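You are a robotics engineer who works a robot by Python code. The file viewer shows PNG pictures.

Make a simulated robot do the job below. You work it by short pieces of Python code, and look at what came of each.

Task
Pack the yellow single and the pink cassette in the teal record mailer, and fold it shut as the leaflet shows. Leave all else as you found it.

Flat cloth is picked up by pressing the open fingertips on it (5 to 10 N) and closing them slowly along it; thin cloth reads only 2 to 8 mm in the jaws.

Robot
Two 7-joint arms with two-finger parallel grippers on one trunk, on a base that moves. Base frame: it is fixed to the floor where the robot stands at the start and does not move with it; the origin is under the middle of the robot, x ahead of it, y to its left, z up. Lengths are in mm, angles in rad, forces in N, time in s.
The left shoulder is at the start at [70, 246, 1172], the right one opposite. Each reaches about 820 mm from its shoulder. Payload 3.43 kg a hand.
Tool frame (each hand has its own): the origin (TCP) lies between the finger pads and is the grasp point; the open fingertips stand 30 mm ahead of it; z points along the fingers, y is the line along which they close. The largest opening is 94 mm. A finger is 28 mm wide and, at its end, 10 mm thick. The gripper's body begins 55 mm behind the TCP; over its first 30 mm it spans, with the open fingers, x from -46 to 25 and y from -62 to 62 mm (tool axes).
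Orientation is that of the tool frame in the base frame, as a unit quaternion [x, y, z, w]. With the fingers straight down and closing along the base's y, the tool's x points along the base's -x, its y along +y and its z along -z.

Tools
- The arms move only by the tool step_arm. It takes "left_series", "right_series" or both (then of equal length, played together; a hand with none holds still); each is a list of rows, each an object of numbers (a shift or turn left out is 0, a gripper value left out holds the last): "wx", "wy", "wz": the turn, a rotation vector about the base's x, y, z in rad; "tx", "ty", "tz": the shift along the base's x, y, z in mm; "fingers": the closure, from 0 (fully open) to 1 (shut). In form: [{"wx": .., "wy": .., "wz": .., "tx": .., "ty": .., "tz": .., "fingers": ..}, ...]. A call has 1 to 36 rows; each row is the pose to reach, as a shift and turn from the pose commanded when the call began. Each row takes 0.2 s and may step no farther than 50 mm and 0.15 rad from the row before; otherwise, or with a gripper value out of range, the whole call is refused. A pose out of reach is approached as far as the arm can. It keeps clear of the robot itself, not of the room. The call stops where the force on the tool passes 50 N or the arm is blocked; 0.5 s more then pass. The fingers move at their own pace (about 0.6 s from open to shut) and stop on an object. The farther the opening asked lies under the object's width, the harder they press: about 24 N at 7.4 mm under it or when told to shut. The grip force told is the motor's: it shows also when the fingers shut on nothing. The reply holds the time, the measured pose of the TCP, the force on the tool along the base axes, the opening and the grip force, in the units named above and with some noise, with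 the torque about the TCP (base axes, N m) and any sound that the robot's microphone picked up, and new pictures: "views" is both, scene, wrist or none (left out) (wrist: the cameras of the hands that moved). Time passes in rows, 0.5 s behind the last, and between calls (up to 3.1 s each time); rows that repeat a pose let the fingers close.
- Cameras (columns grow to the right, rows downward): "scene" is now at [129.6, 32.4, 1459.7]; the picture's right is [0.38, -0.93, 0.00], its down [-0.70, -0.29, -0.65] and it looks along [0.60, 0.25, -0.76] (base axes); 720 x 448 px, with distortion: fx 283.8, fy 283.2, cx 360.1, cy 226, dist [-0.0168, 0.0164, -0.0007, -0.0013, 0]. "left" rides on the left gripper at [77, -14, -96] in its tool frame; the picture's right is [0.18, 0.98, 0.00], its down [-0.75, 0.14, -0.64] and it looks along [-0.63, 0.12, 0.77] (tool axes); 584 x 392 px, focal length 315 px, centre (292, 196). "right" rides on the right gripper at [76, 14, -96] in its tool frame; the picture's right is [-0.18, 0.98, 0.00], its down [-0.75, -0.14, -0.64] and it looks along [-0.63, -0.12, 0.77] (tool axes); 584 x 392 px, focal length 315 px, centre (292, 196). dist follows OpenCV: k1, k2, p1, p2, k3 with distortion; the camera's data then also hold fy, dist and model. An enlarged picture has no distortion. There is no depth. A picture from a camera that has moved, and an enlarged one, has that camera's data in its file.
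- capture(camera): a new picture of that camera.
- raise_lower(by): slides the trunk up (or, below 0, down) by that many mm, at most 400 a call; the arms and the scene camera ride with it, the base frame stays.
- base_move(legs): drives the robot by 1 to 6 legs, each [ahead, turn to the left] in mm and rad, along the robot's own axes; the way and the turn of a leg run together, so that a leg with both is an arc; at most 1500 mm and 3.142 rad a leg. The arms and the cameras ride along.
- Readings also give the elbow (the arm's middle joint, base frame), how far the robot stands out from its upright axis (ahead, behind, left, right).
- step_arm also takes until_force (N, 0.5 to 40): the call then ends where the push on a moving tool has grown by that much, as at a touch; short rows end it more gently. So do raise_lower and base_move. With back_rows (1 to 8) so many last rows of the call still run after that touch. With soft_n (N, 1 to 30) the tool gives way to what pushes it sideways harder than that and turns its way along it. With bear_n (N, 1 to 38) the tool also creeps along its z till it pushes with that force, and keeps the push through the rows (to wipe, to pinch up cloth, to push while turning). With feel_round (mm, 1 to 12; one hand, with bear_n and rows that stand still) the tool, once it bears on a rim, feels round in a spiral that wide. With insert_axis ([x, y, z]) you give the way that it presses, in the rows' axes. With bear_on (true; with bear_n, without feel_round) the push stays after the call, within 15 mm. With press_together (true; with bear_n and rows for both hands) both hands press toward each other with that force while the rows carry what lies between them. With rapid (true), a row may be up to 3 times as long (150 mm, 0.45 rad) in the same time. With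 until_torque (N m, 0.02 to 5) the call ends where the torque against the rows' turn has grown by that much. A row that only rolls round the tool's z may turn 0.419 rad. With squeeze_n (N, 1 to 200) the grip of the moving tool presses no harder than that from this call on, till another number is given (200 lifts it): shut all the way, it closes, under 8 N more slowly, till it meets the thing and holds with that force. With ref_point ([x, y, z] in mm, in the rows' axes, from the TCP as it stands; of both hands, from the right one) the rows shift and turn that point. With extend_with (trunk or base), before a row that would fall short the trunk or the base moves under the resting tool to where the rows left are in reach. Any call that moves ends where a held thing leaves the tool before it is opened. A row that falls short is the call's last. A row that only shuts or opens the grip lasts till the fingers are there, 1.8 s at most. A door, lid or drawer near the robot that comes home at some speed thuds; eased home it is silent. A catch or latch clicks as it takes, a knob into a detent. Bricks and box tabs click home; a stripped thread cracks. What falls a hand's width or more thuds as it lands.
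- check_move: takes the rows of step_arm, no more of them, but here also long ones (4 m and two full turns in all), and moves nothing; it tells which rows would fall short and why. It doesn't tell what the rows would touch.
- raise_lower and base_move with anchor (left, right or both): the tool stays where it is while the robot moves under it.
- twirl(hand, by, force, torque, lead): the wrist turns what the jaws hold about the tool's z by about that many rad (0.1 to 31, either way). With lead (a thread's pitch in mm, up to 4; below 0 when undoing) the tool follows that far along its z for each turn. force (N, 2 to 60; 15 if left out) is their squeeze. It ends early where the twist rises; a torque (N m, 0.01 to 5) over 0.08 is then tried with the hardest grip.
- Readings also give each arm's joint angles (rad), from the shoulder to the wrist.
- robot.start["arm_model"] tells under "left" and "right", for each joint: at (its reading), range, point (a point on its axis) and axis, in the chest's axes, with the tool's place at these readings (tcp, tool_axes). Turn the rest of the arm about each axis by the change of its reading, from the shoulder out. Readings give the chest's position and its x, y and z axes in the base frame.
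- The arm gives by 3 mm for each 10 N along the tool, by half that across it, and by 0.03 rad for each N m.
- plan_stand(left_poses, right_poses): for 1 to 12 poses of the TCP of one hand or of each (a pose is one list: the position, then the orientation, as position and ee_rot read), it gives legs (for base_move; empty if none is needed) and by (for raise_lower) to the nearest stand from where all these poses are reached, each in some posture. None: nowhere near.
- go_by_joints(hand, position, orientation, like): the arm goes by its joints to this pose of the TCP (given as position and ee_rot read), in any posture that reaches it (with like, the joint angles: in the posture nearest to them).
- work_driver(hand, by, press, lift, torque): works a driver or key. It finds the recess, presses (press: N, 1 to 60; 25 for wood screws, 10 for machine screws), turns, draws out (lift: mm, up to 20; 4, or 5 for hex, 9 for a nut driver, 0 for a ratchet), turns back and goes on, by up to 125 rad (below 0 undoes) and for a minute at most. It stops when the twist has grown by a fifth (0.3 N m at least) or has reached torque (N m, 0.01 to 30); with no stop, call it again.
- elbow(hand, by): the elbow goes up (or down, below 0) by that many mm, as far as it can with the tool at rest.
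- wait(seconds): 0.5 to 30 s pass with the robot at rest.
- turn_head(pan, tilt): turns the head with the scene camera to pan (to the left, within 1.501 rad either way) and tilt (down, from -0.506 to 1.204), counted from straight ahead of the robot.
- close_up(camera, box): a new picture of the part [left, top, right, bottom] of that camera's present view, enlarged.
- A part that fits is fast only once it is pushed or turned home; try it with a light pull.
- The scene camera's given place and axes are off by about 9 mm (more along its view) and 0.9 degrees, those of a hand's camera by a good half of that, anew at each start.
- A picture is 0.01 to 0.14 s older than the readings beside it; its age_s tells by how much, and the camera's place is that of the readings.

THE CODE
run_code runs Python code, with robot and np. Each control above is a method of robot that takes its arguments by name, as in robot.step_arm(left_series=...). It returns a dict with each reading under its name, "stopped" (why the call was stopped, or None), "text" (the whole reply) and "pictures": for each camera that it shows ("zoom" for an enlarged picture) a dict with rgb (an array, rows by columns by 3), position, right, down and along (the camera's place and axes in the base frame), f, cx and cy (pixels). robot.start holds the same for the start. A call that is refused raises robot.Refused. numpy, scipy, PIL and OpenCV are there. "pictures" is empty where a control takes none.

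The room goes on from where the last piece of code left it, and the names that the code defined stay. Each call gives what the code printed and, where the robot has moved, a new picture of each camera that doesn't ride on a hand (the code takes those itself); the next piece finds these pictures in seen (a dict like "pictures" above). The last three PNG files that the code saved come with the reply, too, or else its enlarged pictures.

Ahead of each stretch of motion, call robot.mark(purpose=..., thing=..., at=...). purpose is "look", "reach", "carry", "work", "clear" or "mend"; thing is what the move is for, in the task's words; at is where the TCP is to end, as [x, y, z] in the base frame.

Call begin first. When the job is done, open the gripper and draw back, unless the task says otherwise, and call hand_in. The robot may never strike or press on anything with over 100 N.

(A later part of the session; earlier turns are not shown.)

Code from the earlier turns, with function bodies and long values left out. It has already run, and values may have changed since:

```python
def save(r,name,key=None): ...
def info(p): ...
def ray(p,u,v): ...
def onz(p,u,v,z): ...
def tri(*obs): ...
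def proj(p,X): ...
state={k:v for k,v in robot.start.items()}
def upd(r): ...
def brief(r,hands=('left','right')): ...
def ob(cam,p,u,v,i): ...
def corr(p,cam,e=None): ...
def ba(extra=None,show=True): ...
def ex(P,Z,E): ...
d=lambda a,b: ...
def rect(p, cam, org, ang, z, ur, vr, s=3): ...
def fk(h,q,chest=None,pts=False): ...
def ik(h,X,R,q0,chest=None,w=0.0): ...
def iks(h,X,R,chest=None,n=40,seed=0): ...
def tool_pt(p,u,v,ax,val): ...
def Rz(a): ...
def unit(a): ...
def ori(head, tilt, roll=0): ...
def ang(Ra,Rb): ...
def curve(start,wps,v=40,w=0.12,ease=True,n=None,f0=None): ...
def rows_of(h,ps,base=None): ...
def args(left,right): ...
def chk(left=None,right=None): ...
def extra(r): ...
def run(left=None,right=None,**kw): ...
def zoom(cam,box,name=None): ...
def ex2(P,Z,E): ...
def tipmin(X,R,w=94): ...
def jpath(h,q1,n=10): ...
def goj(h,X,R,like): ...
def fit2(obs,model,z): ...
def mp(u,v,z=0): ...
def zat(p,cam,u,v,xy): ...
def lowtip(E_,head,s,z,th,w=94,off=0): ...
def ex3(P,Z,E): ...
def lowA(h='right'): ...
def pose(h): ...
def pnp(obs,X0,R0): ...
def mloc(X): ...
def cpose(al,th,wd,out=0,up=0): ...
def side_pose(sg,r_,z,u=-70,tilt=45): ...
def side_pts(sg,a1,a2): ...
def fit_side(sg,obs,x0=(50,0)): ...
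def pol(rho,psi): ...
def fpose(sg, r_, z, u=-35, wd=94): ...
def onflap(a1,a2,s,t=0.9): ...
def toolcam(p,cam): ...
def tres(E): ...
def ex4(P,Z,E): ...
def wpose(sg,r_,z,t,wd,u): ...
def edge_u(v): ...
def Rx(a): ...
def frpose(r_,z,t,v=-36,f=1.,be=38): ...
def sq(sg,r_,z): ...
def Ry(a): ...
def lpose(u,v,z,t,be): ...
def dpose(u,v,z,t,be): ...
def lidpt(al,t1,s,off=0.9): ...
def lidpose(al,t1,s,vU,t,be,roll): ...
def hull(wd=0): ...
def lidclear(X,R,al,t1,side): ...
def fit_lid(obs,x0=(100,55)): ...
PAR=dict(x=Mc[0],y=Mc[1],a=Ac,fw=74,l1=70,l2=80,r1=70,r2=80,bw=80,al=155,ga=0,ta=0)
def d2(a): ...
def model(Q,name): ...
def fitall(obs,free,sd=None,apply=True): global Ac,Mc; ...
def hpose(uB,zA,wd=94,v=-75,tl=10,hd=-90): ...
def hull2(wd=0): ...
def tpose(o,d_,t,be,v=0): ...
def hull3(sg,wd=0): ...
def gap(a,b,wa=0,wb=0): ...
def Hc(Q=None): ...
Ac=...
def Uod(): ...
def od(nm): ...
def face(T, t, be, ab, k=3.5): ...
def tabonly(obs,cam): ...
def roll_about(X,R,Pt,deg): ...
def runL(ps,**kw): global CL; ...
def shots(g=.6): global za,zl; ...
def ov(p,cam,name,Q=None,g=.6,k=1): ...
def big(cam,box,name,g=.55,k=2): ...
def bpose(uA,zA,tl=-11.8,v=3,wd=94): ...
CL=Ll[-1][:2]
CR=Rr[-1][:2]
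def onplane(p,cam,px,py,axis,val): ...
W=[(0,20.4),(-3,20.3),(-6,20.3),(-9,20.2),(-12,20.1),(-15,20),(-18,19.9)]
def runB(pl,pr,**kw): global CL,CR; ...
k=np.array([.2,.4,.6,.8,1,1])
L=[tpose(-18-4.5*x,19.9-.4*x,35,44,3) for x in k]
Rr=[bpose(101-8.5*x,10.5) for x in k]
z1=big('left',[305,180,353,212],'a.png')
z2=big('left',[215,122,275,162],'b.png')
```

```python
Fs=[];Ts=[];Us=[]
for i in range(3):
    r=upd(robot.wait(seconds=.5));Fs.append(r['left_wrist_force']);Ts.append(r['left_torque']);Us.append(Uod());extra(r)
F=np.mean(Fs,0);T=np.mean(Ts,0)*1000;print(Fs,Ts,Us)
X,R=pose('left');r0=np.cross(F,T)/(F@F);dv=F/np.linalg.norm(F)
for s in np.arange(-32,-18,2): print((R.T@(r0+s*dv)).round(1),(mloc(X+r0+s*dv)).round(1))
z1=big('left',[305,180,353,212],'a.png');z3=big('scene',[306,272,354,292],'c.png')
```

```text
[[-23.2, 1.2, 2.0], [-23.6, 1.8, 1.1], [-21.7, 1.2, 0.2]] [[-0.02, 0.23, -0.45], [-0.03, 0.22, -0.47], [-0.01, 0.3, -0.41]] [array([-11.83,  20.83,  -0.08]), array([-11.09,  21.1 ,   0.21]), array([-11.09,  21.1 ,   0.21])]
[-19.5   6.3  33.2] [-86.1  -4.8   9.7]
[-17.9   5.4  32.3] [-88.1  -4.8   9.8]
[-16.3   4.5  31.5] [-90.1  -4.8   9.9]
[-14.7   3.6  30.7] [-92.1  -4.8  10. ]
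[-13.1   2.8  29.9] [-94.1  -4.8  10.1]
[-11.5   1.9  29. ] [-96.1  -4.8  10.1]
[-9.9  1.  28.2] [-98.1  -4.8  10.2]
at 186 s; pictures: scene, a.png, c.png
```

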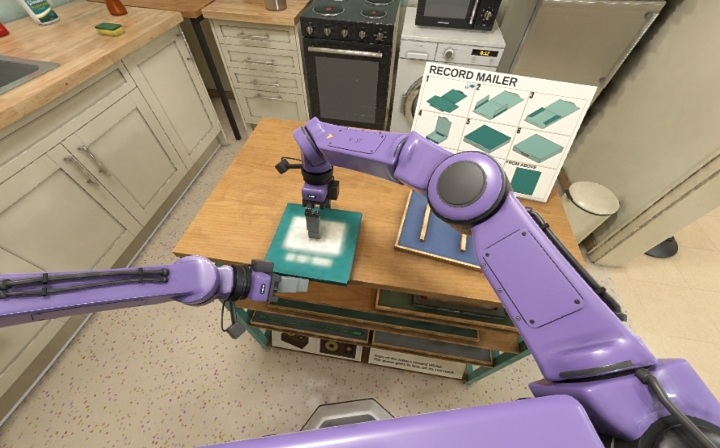

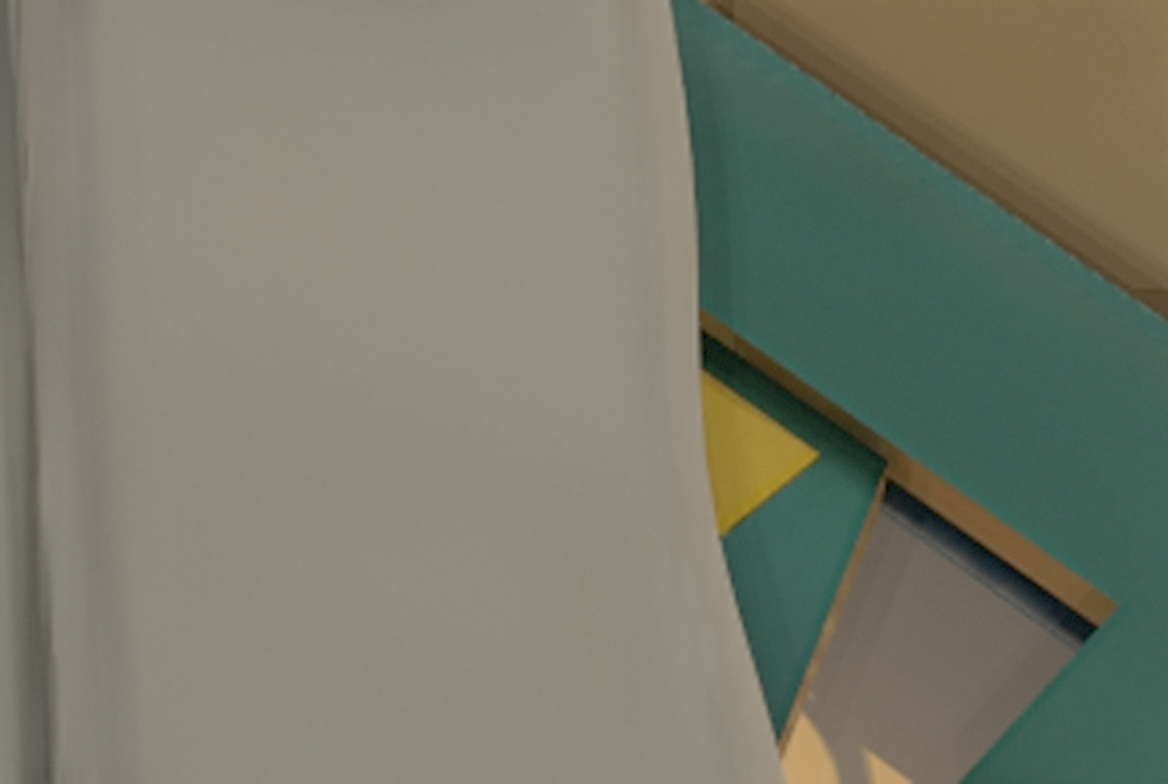

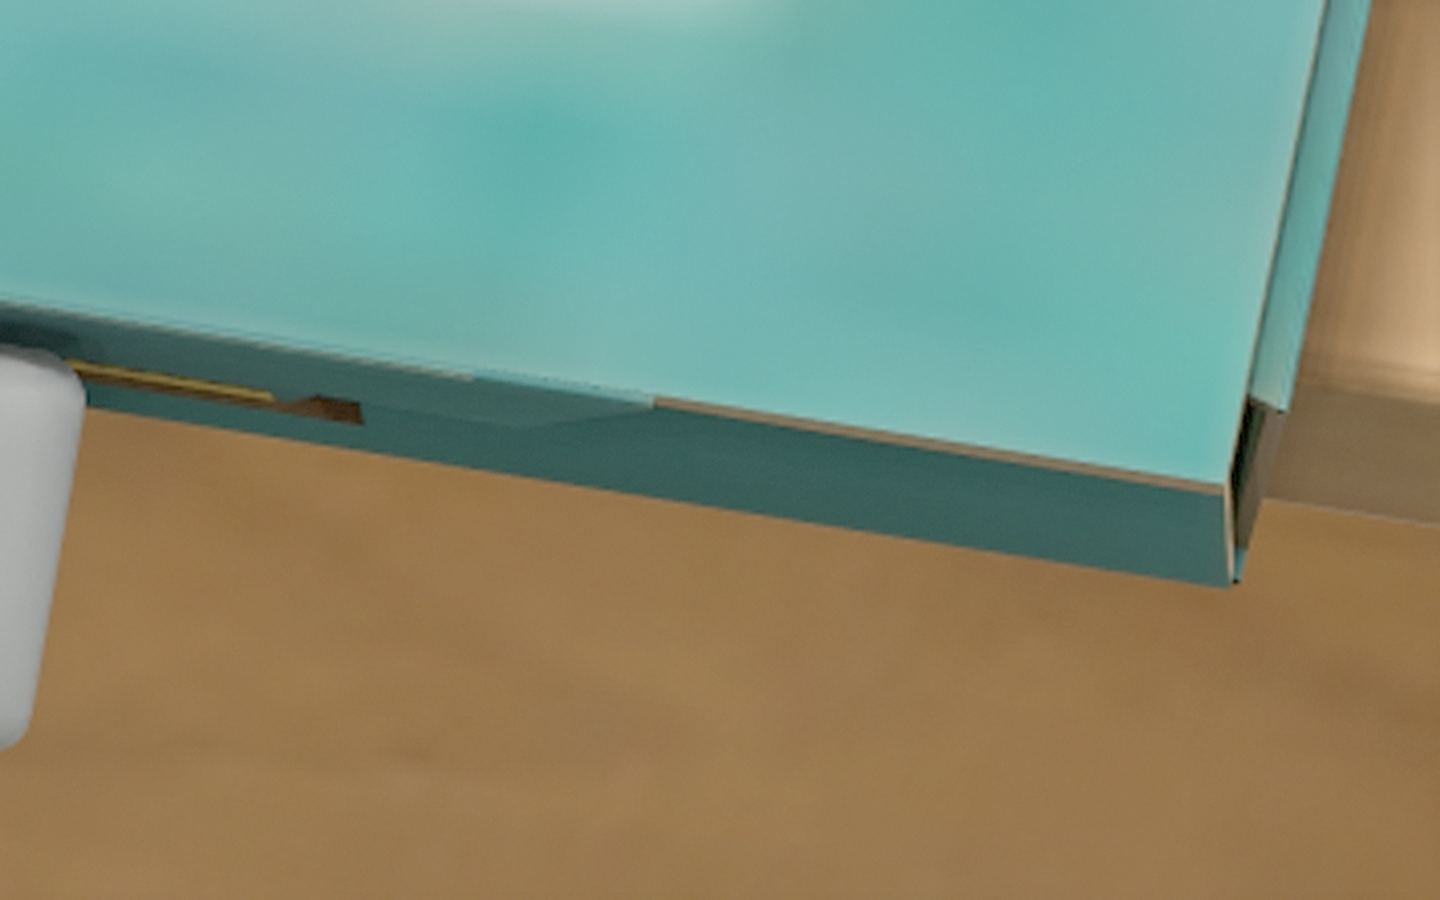

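```python
k=np.array([.25,.5,.75,1,1,1,1])
L=[tpose(-22.5-3*x,19.5,35,44,3) for x in k];Rr=[bpose(92.5-6*x,10.5-3*x) for x in k]
robot.mark(purpose='work',thing="mailer's tongue",at=tpose(-12,20,35,44,3)[0].round().tolist())
r=runB(L,Rr)
def shots2():
    global z1,z2,z3
    z1=big('left',[285,160,375,220],'a.png');z2=big('left',[200,100,330,200],'b.png');z3=big('scene',[284,268,354,300],'c.png')
shots2()
```

```text
t 187.7 stopped None
left [424.0, 176.6, 902.9] [0.149, 0.882, -0.37, 0.251] F [-30.7, 2.1, -1.6] T [0.06, 0.42, -0.53] w 0.0 g 18.5 
   q [1.888, 0.997, 0.702, 2.18, -0.574, -0.188, -0.419] elb [177.5, 523.4, 1207.4]
right [599.0, 152.0, 933.0] [0.726, 0.683, -0.056, -0.062] F [32.0, -1.9, 5.8] T [-0.08, -0.51, 0.07] w 94.2 g 2.1 
   q [1.768, -0.122, 0.899, 0.813, 1.902, 1.585, -1.049] elb [429.9, -103.5, 1213.1]
  >> left joints allow a turn about the tool's z of: [3.316, -5.061]
  >> right joints allow a turn about the tool's z of: [4.189, -1.92]
U [-11.   22.3  -0.6] B,A [array([ 8. , -0.5, 29.8]), array([100.7,  -0.3,  14.1])]
at 188 s; pictures: scene, a.png, b.png, c.png
```

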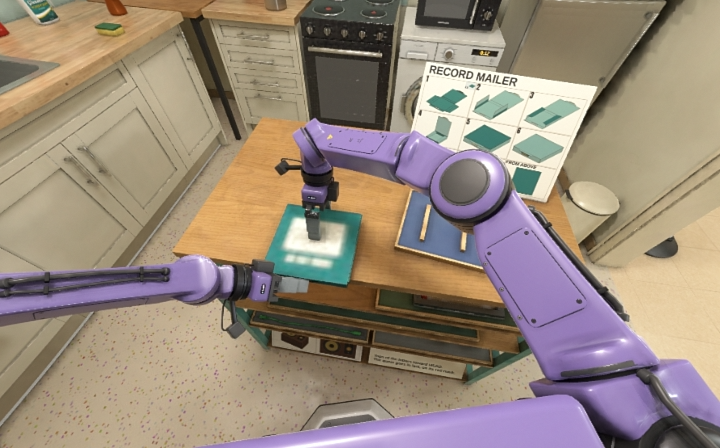

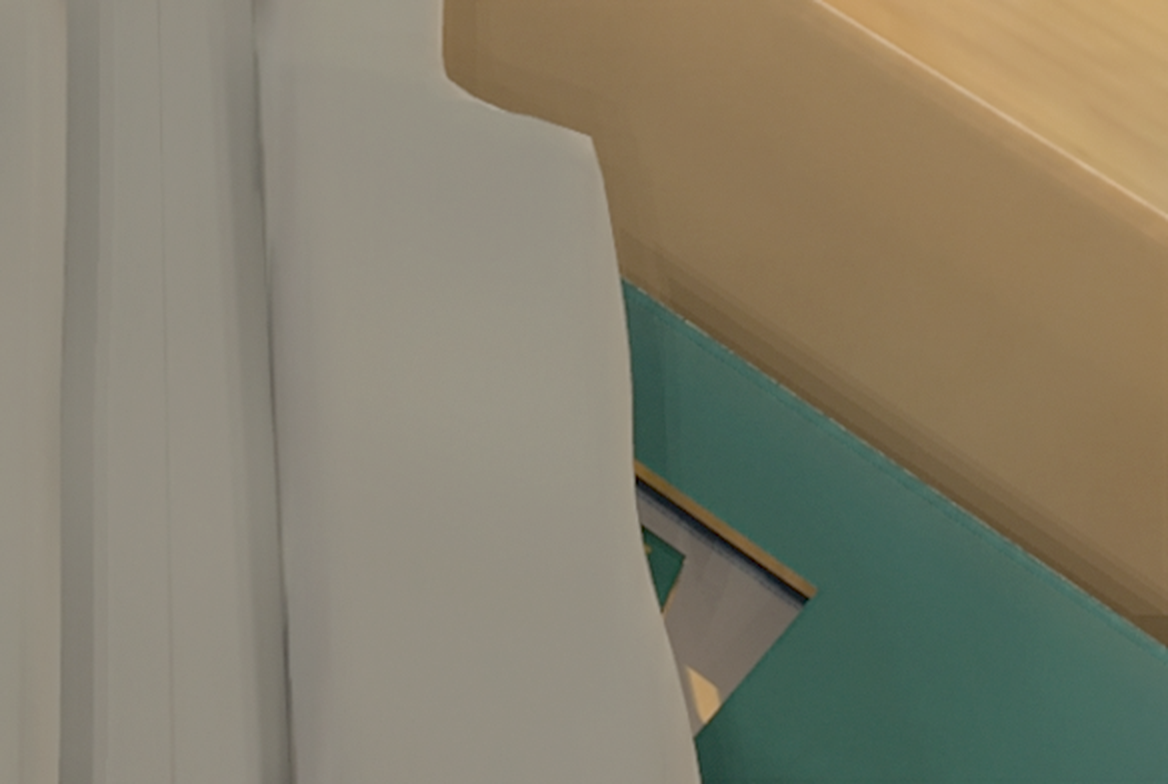

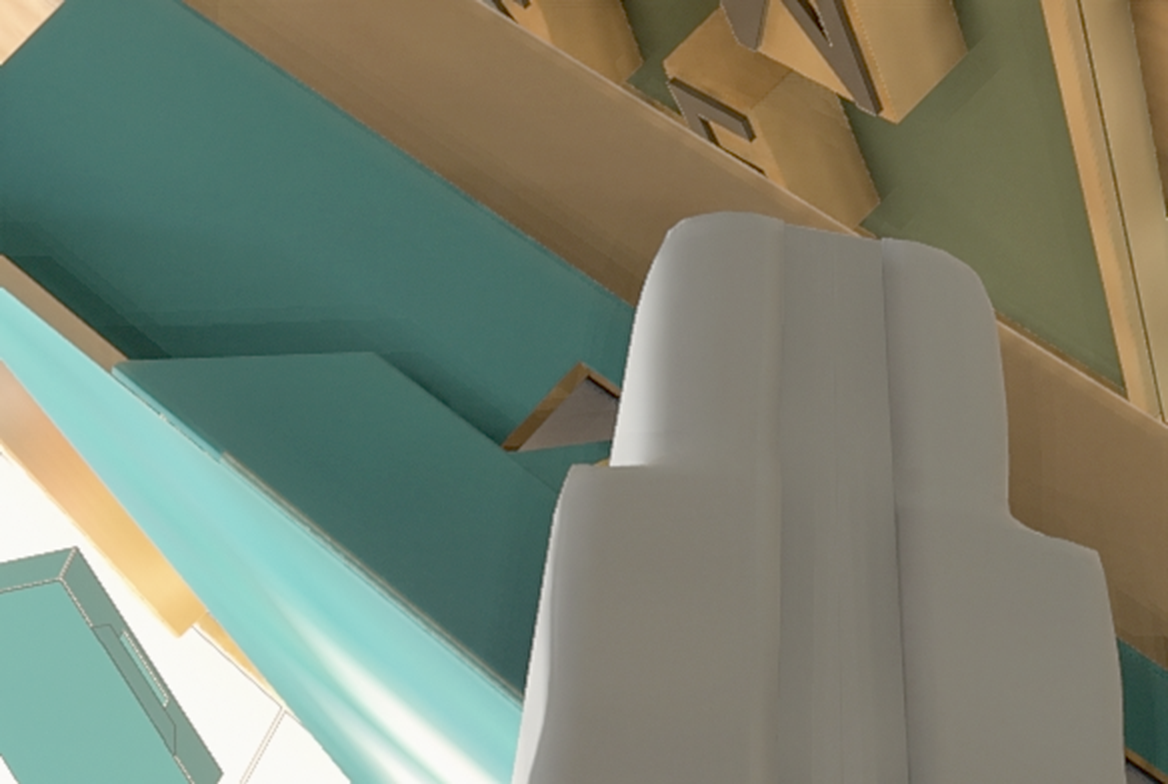

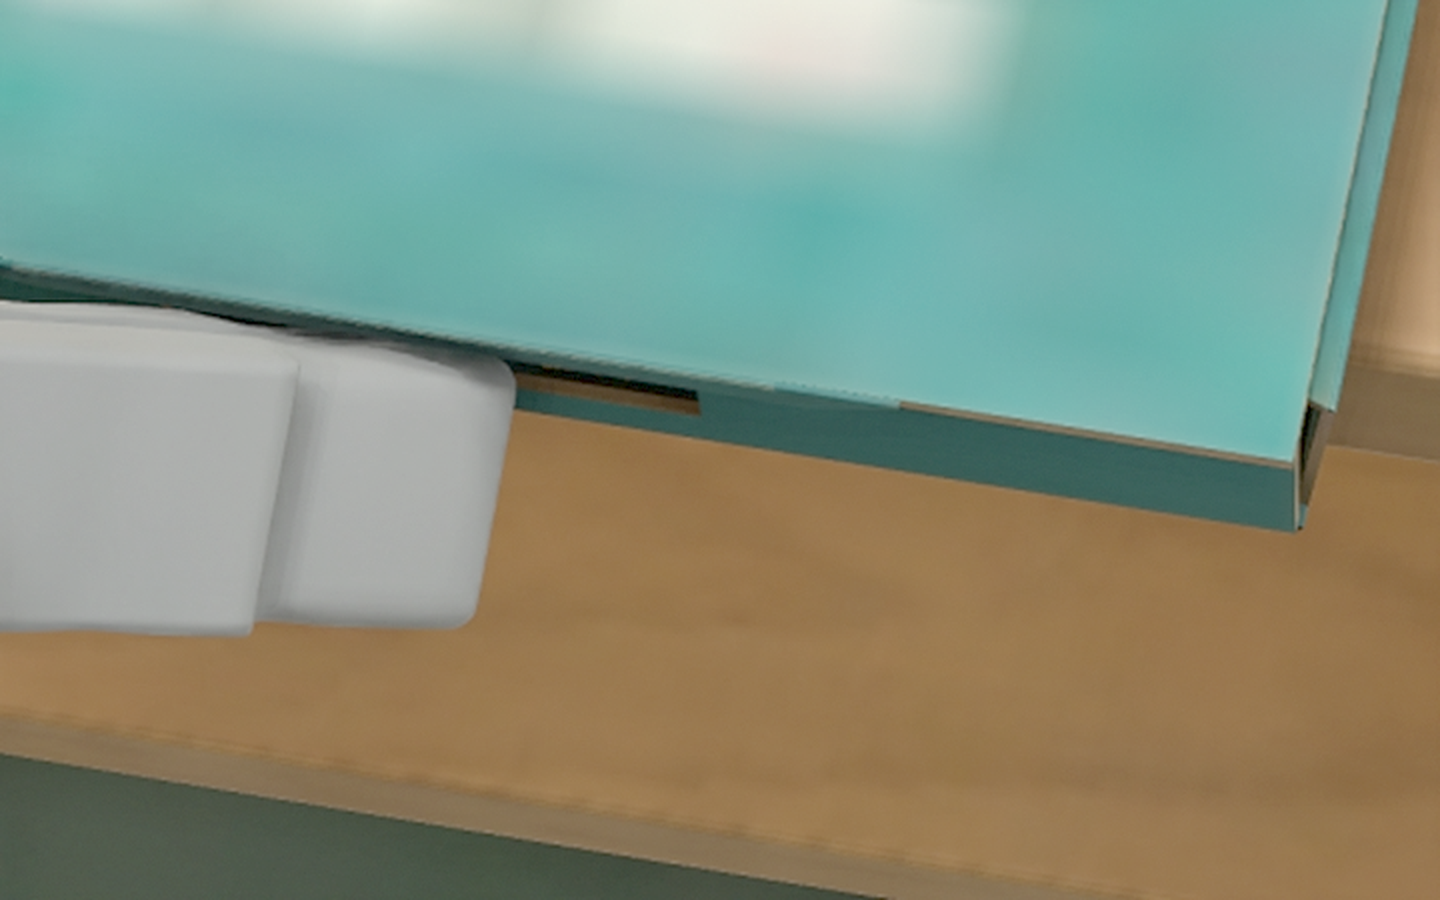

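```python
obs=[('l',z2,56.5,183.5,('D',196.3,-53,.9)),('l',z2,186.5,175.5,('D',210.3,-43,.9)),('l',z2,291.5,181.5,('F',5,-30,.9)),('l',z1,343,279,('D',219.3,24,.9)),('l',z1,409,296,('F',5,30,.9)),
('s',z3,351.5,207.5,('F',5,-30,.9)),('s',z3,648,265.5,('F',0,-96.5,.9)),('s',z3,647,230.5,('D',196.3,-96.5,.9)),('s',z3,450,201,('D',196.3,-53,.9))]
Q0=dict(PAR)
fitall(obs,['x','y','a','fw','ga','ta','bw','al'],dict(x=6,y=3,a=2,fw=10,ga=15,ta=30,bw=3,al=1),apply=False)
X,R=pose('left');F=np.array(r['left_wrist_force']);T=np.array(r['left_torque'])*1000;r0=np.cross(F,T)/(F@F);dv=F/np.linalg.norm(F)
for s in np.arange(-30,-20,2): print((R.T@(r0+s*dv)).round(1),(mloc(X+r0+s*dv)).round(1))
zb=big('scene',[245,195,405,315],'c.png',g=.8)
```

```text
{'x': 541.9, 'y': 154.1, 'a': -3.2, 'fw': 93.2, 'ga': 112.2, 'ta': 11.1, 'bw': 95.9, 'al': 180.2} res mm [ 0.6  0.8  0.  -0.3  0.  -0.7  0.3 -0.   0.6 -0.6  0.5  0.4  1.2  0.2 -0.  -0.1 -1.5 -0.4]
[-19.2   7.1  31.1] [-87.   -3.6   9. ]
[-17.5   6.3  30.4] [-88.9  -3.6   8.9]
[-15.7   5.6  29.7] [-90.9  -3.6   8.8]
[-14.    4.9  29. ] [-92.9  -3.6   8.6]
[-12.3   4.1  28.3] [-94.9  -3.6   8.5]
at 188 s; pictures: c.png
```

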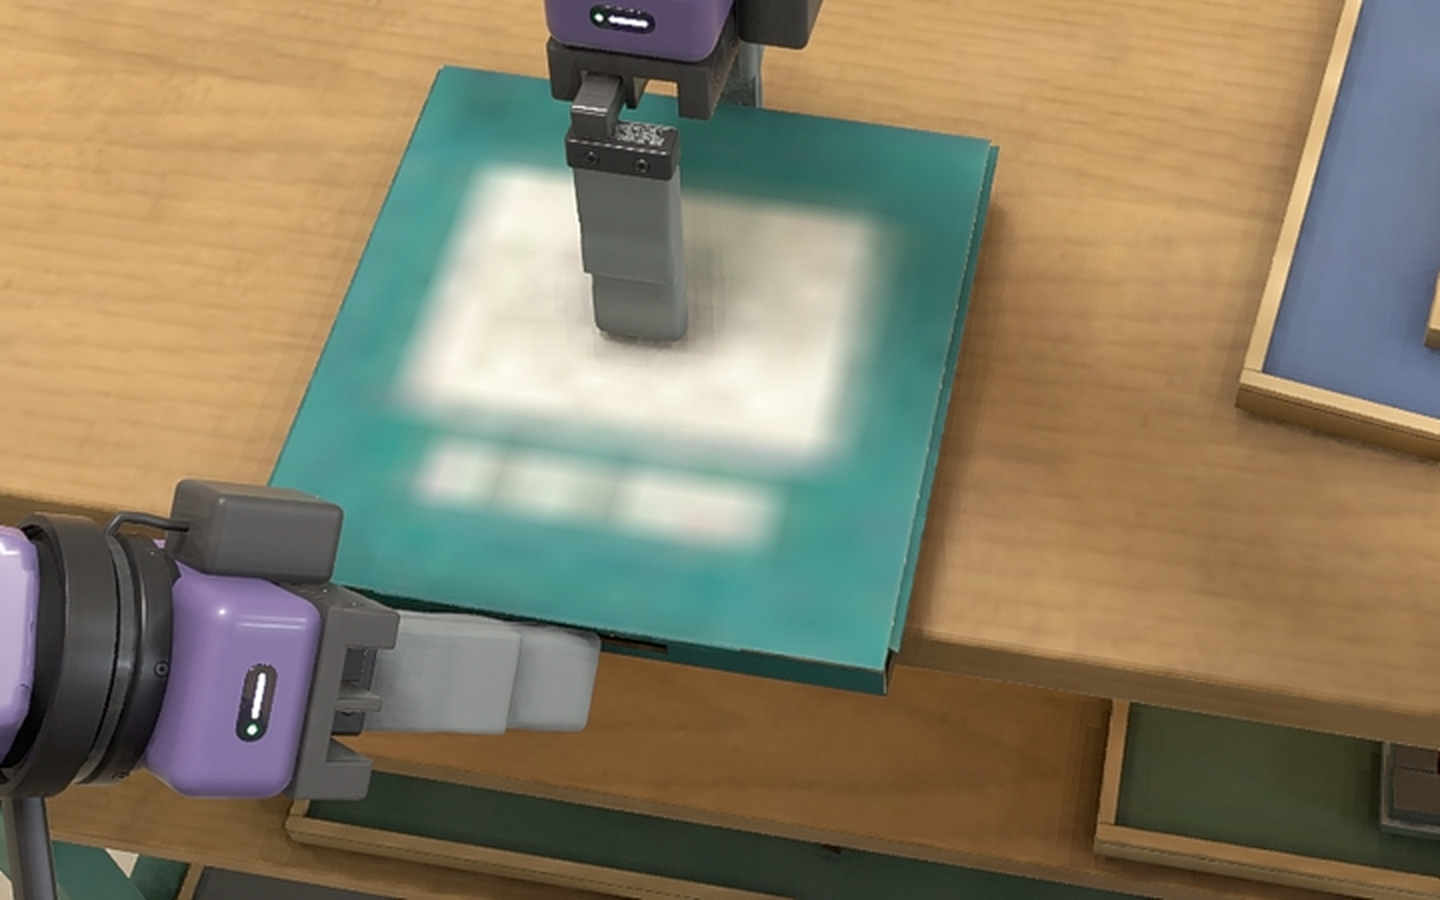

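```python
k=np.array([.2,.45,.7,.9,1,1,1])
L=[tpose(-25.5+x*16,19.5+x,35,44,3) for x in k[:5]]+[tpose(-3,20.5,36,44,3),tpose(6,21,38,44,3),tpose(12,21,40,44,3),tpose(14,21,41,44,3)]
Rr=[bpose(86.5+12*x,7.5+3*x) for x in k]
robot.mark(purpose='clear',thing="mailer's tongue",at=L[-1][0].round().tolist())
r=runB(L,Rr)
z1=big('left',[300,185,390,245],'a.png');z2=big('left',[215,120,345,220],'b.png');z3=big('scene',[284,268,354,300],'c.png')
```

```text
t 190.3 stopped None
left [394.0, 179.8, 901.1] [0.159, 0.864, -0.361, 0.313] F [0.3, 0.1, 0.5] T [0.01, 0.01, 0.0] w 0.0 g 18.9 
   q [1.873, 1.124, 0.635, 2.307, -0.723, -0.021, -0.557] elb [144.8, 537.7, 1190.6]
right [598.6, 154.6, 930.1] [0.725, 0.682, -0.07, -0.075] F [0.4, -0.8, 0.1] T [-0.03, 0.0, 0.0] w 93.2 g 0.0 
   q [1.737, -0.15, 0.895, 0.74, 1.909, 1.641, -1.107] elb [426.8, -97.2, 1204.0]
  >> left joints allow a turn about the tool's z of: [3.142, -5.585]
  >> right joints allow a turn about the tool's z of: [4.189, -1.92]
U [16.6 20.4  1.3] B,A [array([ 6.4,  2. , 29. ]), array([98.4,  2.2,  9.8])]
at 190 s; pictures: scene, a.png, b.png, c.png
```

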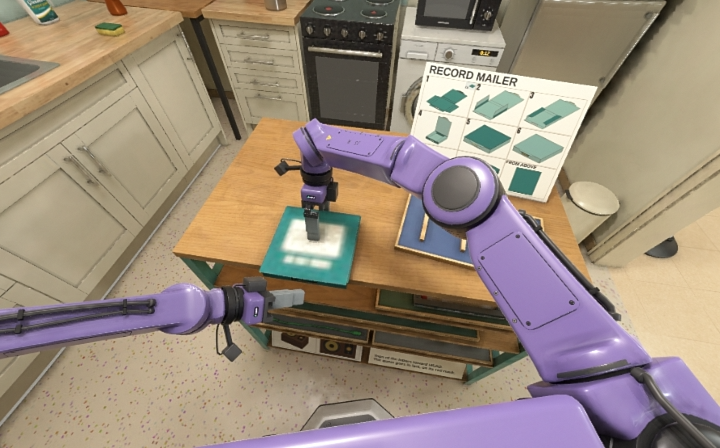

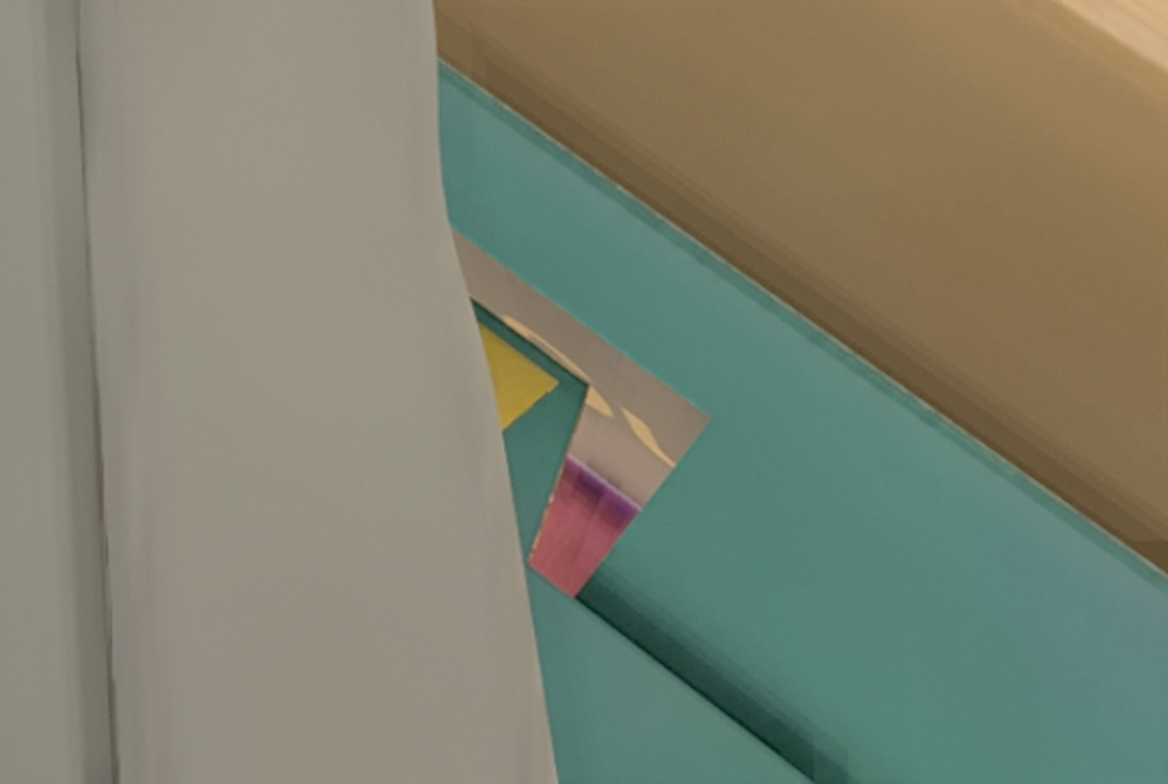

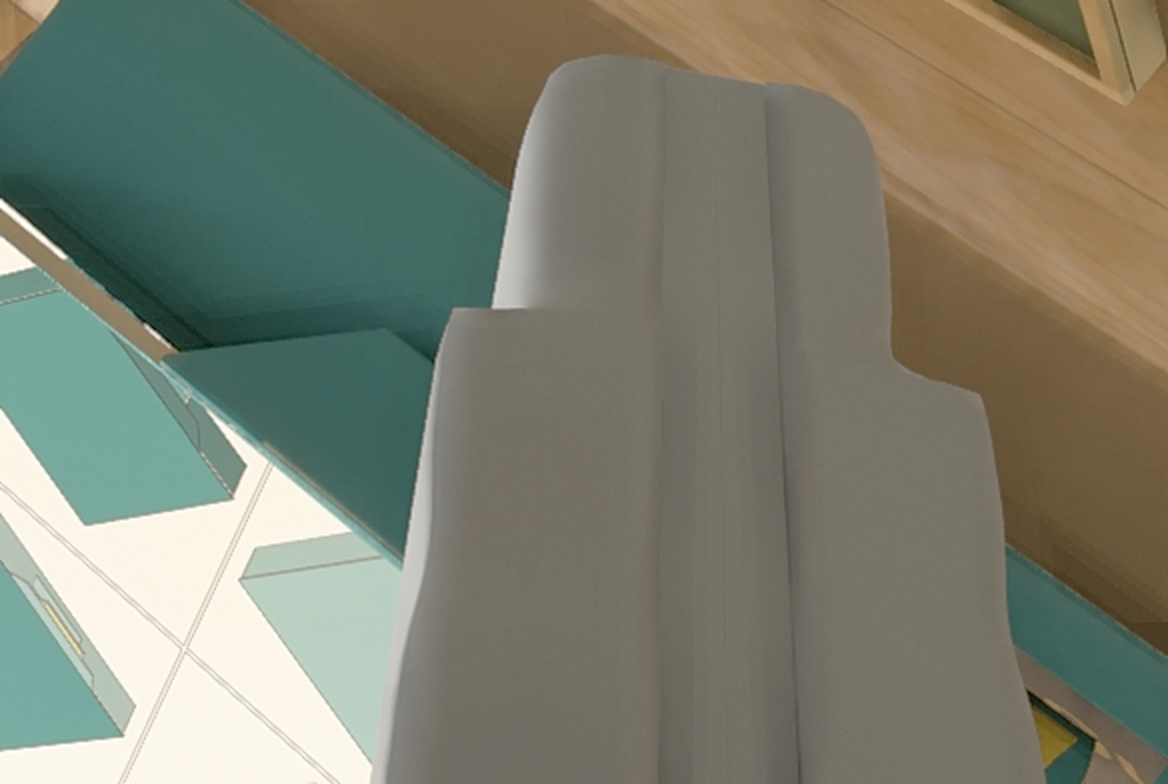

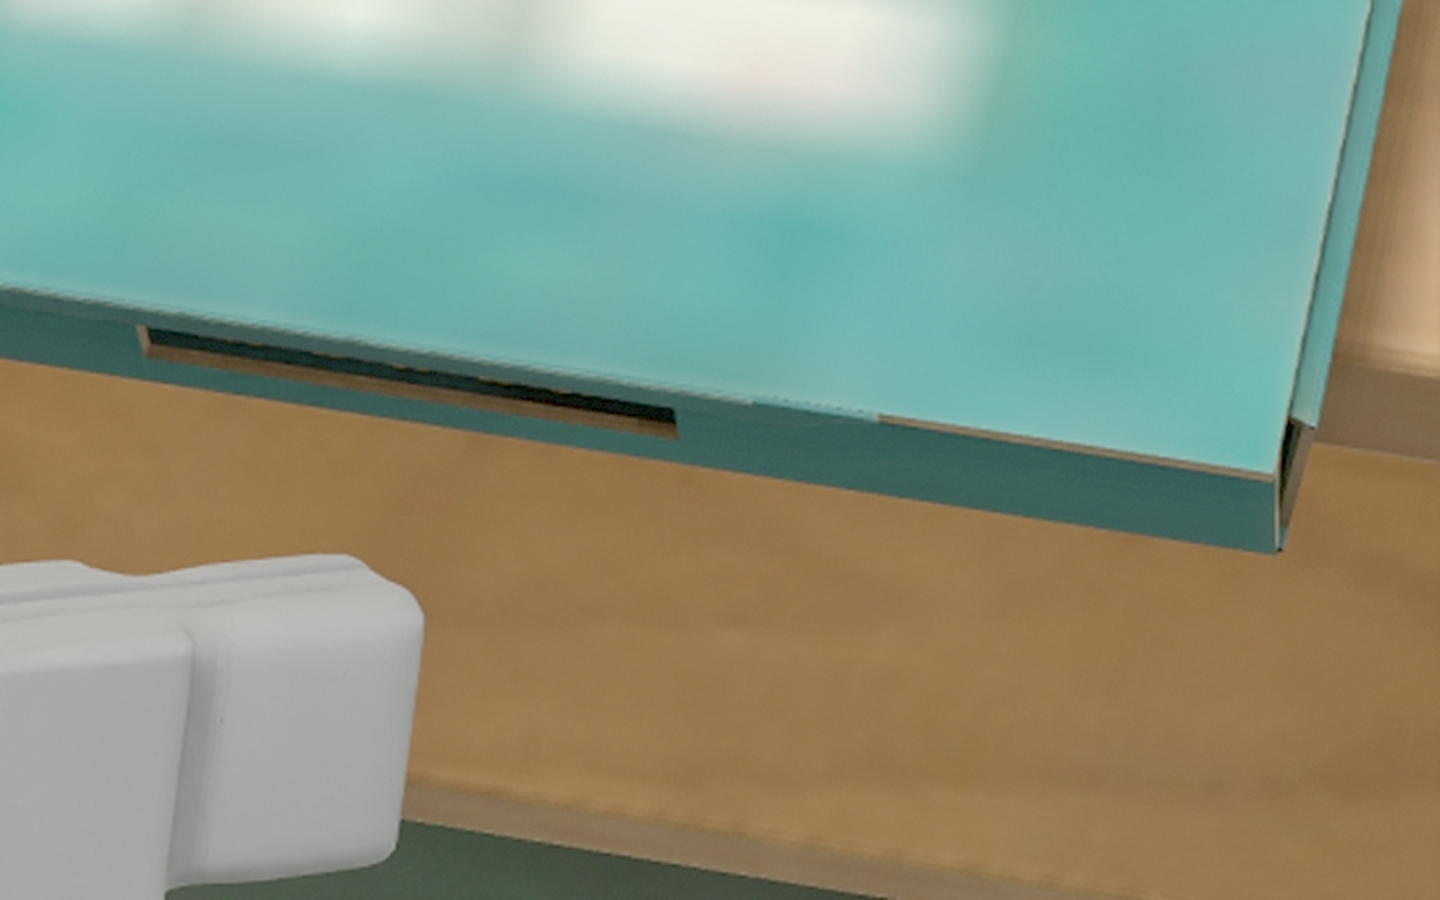

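```python
zb=big('scene',[245,195,405,315],'c.png',g=.8)
obs=[('l',z2,81,178.5,('D',196.3,-53,.9)),('l',z2,193,164,('D',210.3,-43,.9)),('l',z1,294.5,192.5,('D',219.3,24,.9)),('l',z1,355.5,208.5,('F',5,30,.9)),('l',z1,264.5,282,('D',210.3,27.5,.9)),
('s',z3,339,219,('F',5,-30,.9)),('s',z3,73,178,('F',5,30,.9)),('s',z3,638,276.5,('F',0,-96.5,.9)),('s',z3,637,236.5,('D',196.3,-96.5,.9)),('s',z3,440,207.5,('D',196.3,-53,.9))]
fitall(obs,['x','y','a','fw','ga','ta','bw','al'],dict(x=6,y=3,a=2,fw=10,ga=25,ta=30,bw=3,al=1),apply=False)
big('left',[150,90,290,190],'a.png');save(robot.capture(camera='right'),'b.png')
```

```text
{'x': 539.5, 'y': 155.9, 'a': -3.4, 'fw': 89.8, 'ga': 117.2, 'ta': 0.7, 'bw': 94.6, 'al': 180.0} res mm [ 0.5  0.5  0.2 -0.   0.2  0.   0.5 -0.9 -0.2 -0.3  0.6  0.3  0.5  0.2  1.   0.2 -0.2  0.1 -1.7 -0.5]
at 190 s; pictures: c.png, a.png, b.png
```

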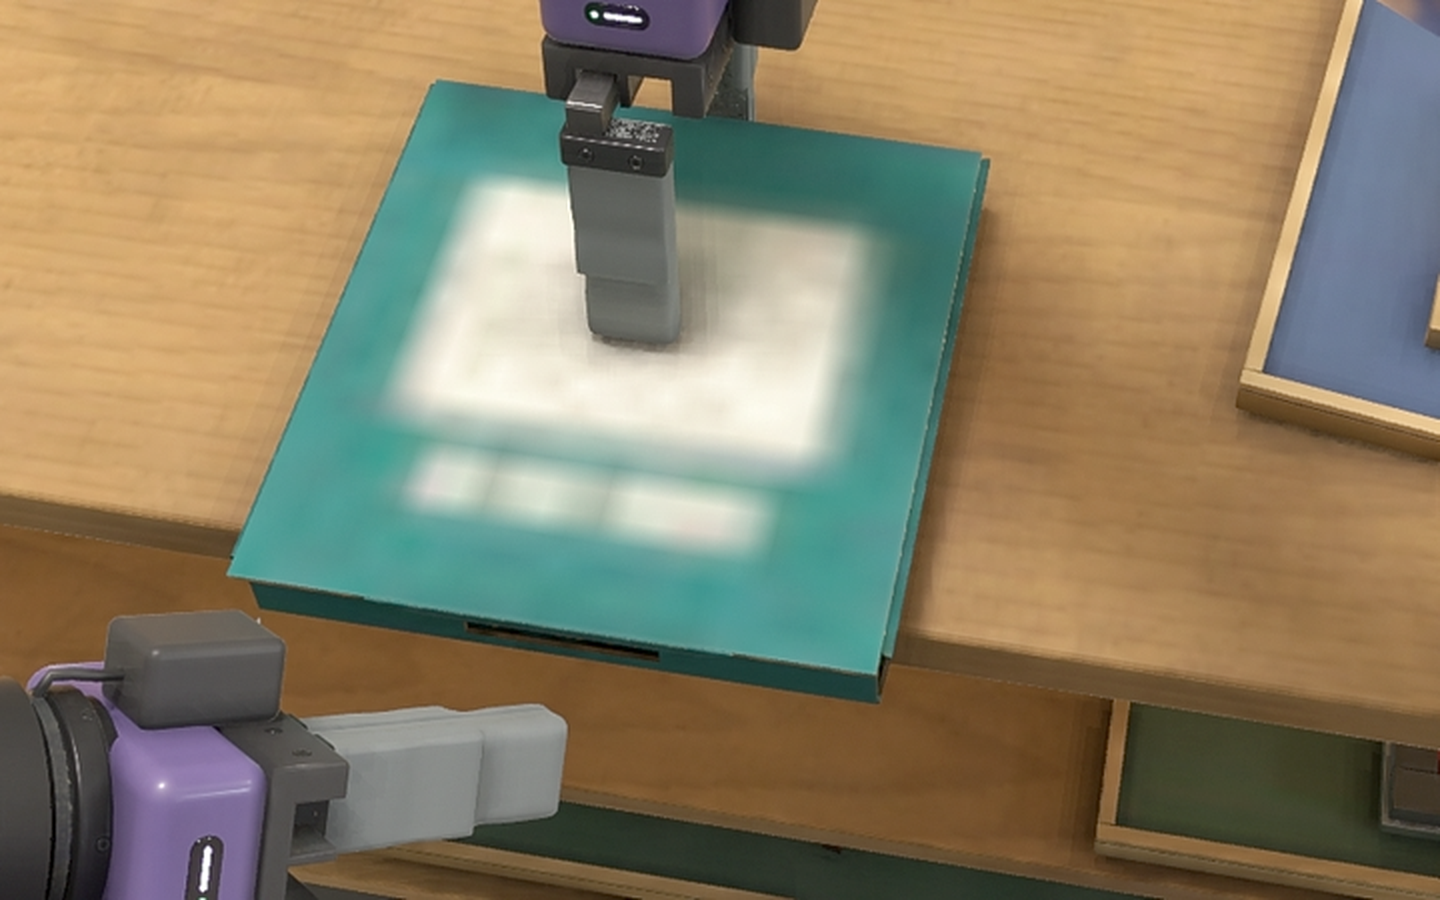

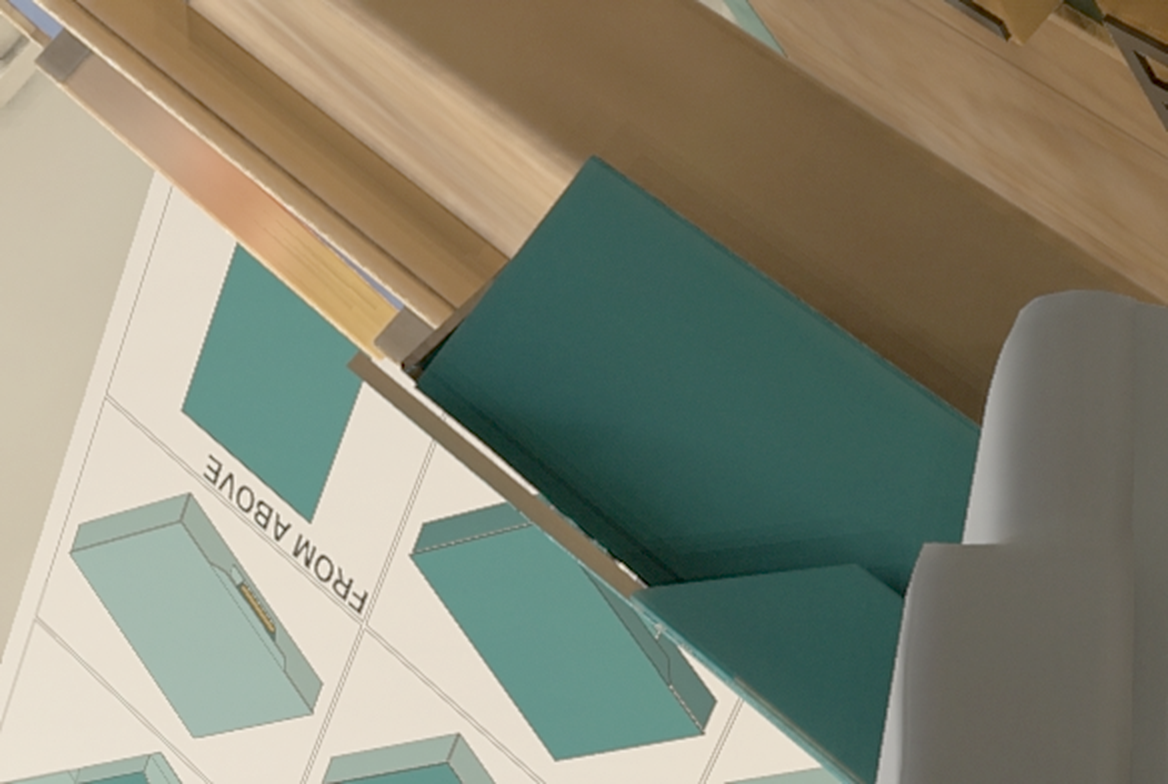

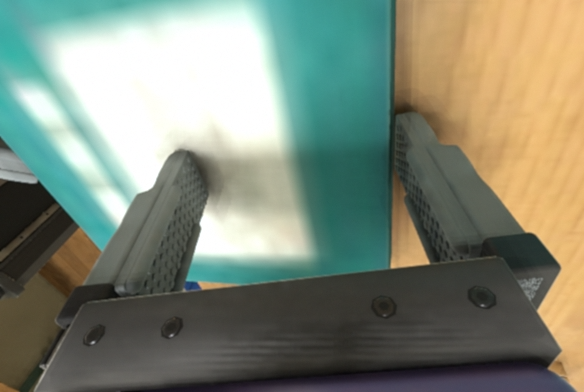

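```python
PAR.update(ga=107,ta=8)
fitall(obs,['x','y','a','fw','bw','al'],dict(x=6,y=3,a=2,fw=10,bw=3,al=1))
UC=-98.3   # from here on o is measured from the knee's mid-plane
print(od(('D',210.3,0,0)),od(('D',219.3,0,.9)),od(('F',5,0,.9)),od(('D',196.3,0,0)))
def ypose(o,d,t,w,be=44,v=0):
    Rm=ori(0,t,0)@Rx(be)@Rz(90);return mp(*(np.array([UC-o,v,27.4-d])-Rm@[14,-w/2,30])),Rz(Ac)@Rm,1-w/94
def Cod():
    X,R=pose('left');w=state['left_width'];return [np.array([UC-u[0],27.4-u[2],u[1]]).round(1) for u in(mloc(X+R@[14,-w/2,30]),mloc(X+R@[14,w/2,30]))]
Xm,Rm_,_=ypose(26,22,46,14);Rm_=Rm_@Rz(-45)
L=curve(pose('left'),[(Xm,Rm_,.9),ypose(20,22,50,40),ypose(7,19.6,50,50)],v=12,w=.125,f0=1)
print(len(L));chk(left=L+[ypose(-3,19,52,50),ypose(-4,18,58,50),ypose(-5,17,65,40),ypose(-5,16,72,30),ypose(-4,15,79,24),ypose(-4,15,86,18),ypose(-4,15,93,18)])
for X,R,f in L:
    w=94*(1-f);P=np.array([mloc(X+R@[x,y,z]) for x in(-14,14) for y in(-w/2-10,-w/2,w/2,w/2+10) for z in(30,0)]);lo=P[P[:,2]<33]
    print(round(w),'max u below lid',lo[:,0].max().round(1) if len(lo) else None,'cam',mloc(X+R@[77,-14,-96]).round())
```

```text
{'x': 539.7, 'y': 155.6, 'a': -3.6, 'fw': 88.3, 'bw': 94.4, 'al': 179.8} res mm [ 0.3  1.  -0.3 -0.8  0.2 -0.7  0.6 -0.8 -0.2 -0.7  0.5  0.3  0.4 -0.1  0.8  0.3 -0.4 -0.2 -1.9 -0.9]
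[-0.39 12.81] [-3.35 21.35] [-0.75 23.33] [ 3.66 -0.6 ]
17
CHECK: every row is in reach
0 max u below lid -117.4 cam [-256.   74.   27.]
1 max u below lid -116.8 cam [-253.   78.   24.]
3 max u below lid -115.8 cam [-248.   83.   20.]
4 max u below lid -114.9 cam [-243.   89.   17.]
6 max u below lid -114.0 cam [-236.   94.   14.]
7 max u below lid -113.2 cam [-229.  100.   13.]
8 max u below lid -112.5 cam [-221.  105.   12.]
10 max u below lid -111.8 cam [-213.  110.   13.]
15 max u below lid -110.4 cam [-204.  115.   14.]
19 max u below lid -105.9 cam [-195.  120.   16.]
24 max u below lid -101.6 cam [-186.  124.   20.]
28 max u below lid -97.3 cam [-177.  127.   24.]
33 max u below lid -93.1 cam [-167.  130.   29.]
37 max u below lid -95.7 cam [-157.  132.   35.]
43 max u below lid -116.6 cam [-148.  133.   41.]
48 max u below lid -109.2 cam [-139.  133.   45.]
50 max u below lid -105.3 cam [-134.  133.   46.]
at 190 s; pictures: scene
```

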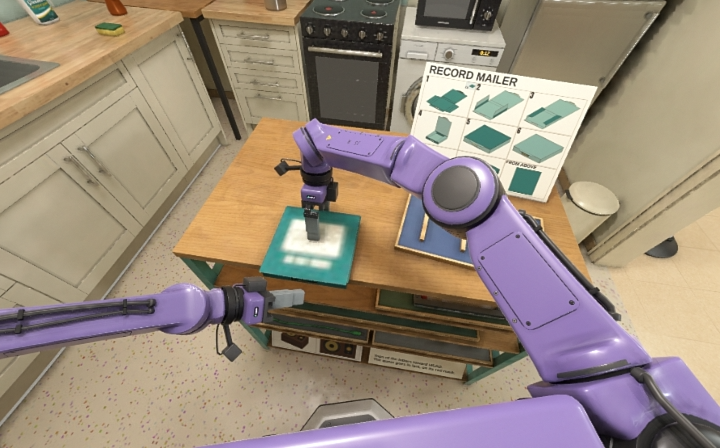

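```python
Xm,Rm_,_=ypose(36,17,46,22);Rm_=Rm_@Rz(-45)
L=curve(pose('left'),[(Xm,Rm_,.75),ypose(26,14,50,48),ypose(7,19.6,50,52)],v=12,w=.13,f0=1)
def clear(X,R,w):
    P=np.array([mloc(X+R@[x,y,z]) for x in(-14,0,14) for y in(-w/2-10,-w/2,w/2,w/2+10) for z in(30,20,10,0)])
    return np.hypot(np.maximum(-103-P[:,0],0),np.maximum(P[:,2]-29,0)).min().round(1)
print(len(L),[clear(X,R,94*(1-f)) for X,R,f in L])
X,R=pose('right');print([mloc(X+R@[0,y,30]).round(1) for y in(-47,47)])
CR=pose('right');CL=pose('left')
n=len(L);k=np.clip((np.arange(n)-(n-7))/5,0,1)
Rr=[(CR[0]+x*(Rz(Ac)@[5.5,0,-10]),CR[1],0) for x in k]
if chk(left=L,right=Rr):
    robot.mark(purpose='reach',thing="mailer's tongue",at=L[-1][0].round().tolist())
    r=runB(L,Rr);print(Cod())
    save(robot.capture(camera='left'),'a.png');z3=big('scene',[274,262,354,306],'c.png')
```

```text
17 [np.float64(14.6), np.float64(14.4), np.float64(13.8), np.float64(13.1), np.float64(12.2), np.float64(11.9), np.float64(13.6), np.float64(11.6), np.float64(9.0), np.float64(5.0), np.float64(8.7), np.float64(9.7), np.float64(14.8), np.float64(19.8), np.float64(16.1), np.float64(6.8), np.float64(2.3)]
[array([ 6.8,  2.7, 29. ]), array([98.8,  2.9,  9.8])]
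CHECK: every row is in reach
t 195.1 stopped None
left [428.7, 173.3, 928.2] [0.721, 0.458, 0.024, 0.519] F [-0.4, 0.1, -0.2] T [-0.01, 0.01, 0.03] w 51.8 g 0.0 
   q [2.007, 0.977, 0.545, 2.269, -1.504, 0.215, -1.436] elb [174.9, 523.7, 1226.1]
right [600.6, 154.6, 928.1] [0.723, 0.682, -0.079, -0.084] F [-3.5, -0.8, 14.7] T [0.03, 0.83, 0.03] w 93.8 g 1.5 
   q [1.7, -0.178, 0.888, 0.654, 1.911, 1.691, -1.168] elb [425.8, -87.9, 1193.0]
  >> left joints allow a turn about the tool's z of: [1.571, -6.283]
  >> right joints allow a turn about the tool's z of: [4.189, -1.745]
U [ -2.6 -20.2 -20.1] B,A [array([ 8.5,  2.6, 28.2]), array([100. ,   3.1,   6.7])]
[array([ 5.3, 19.8,  0.2]), array([-27.7, -20.1,   0.1])]
at 195 s; pictures: scene, a.png, c.png
```

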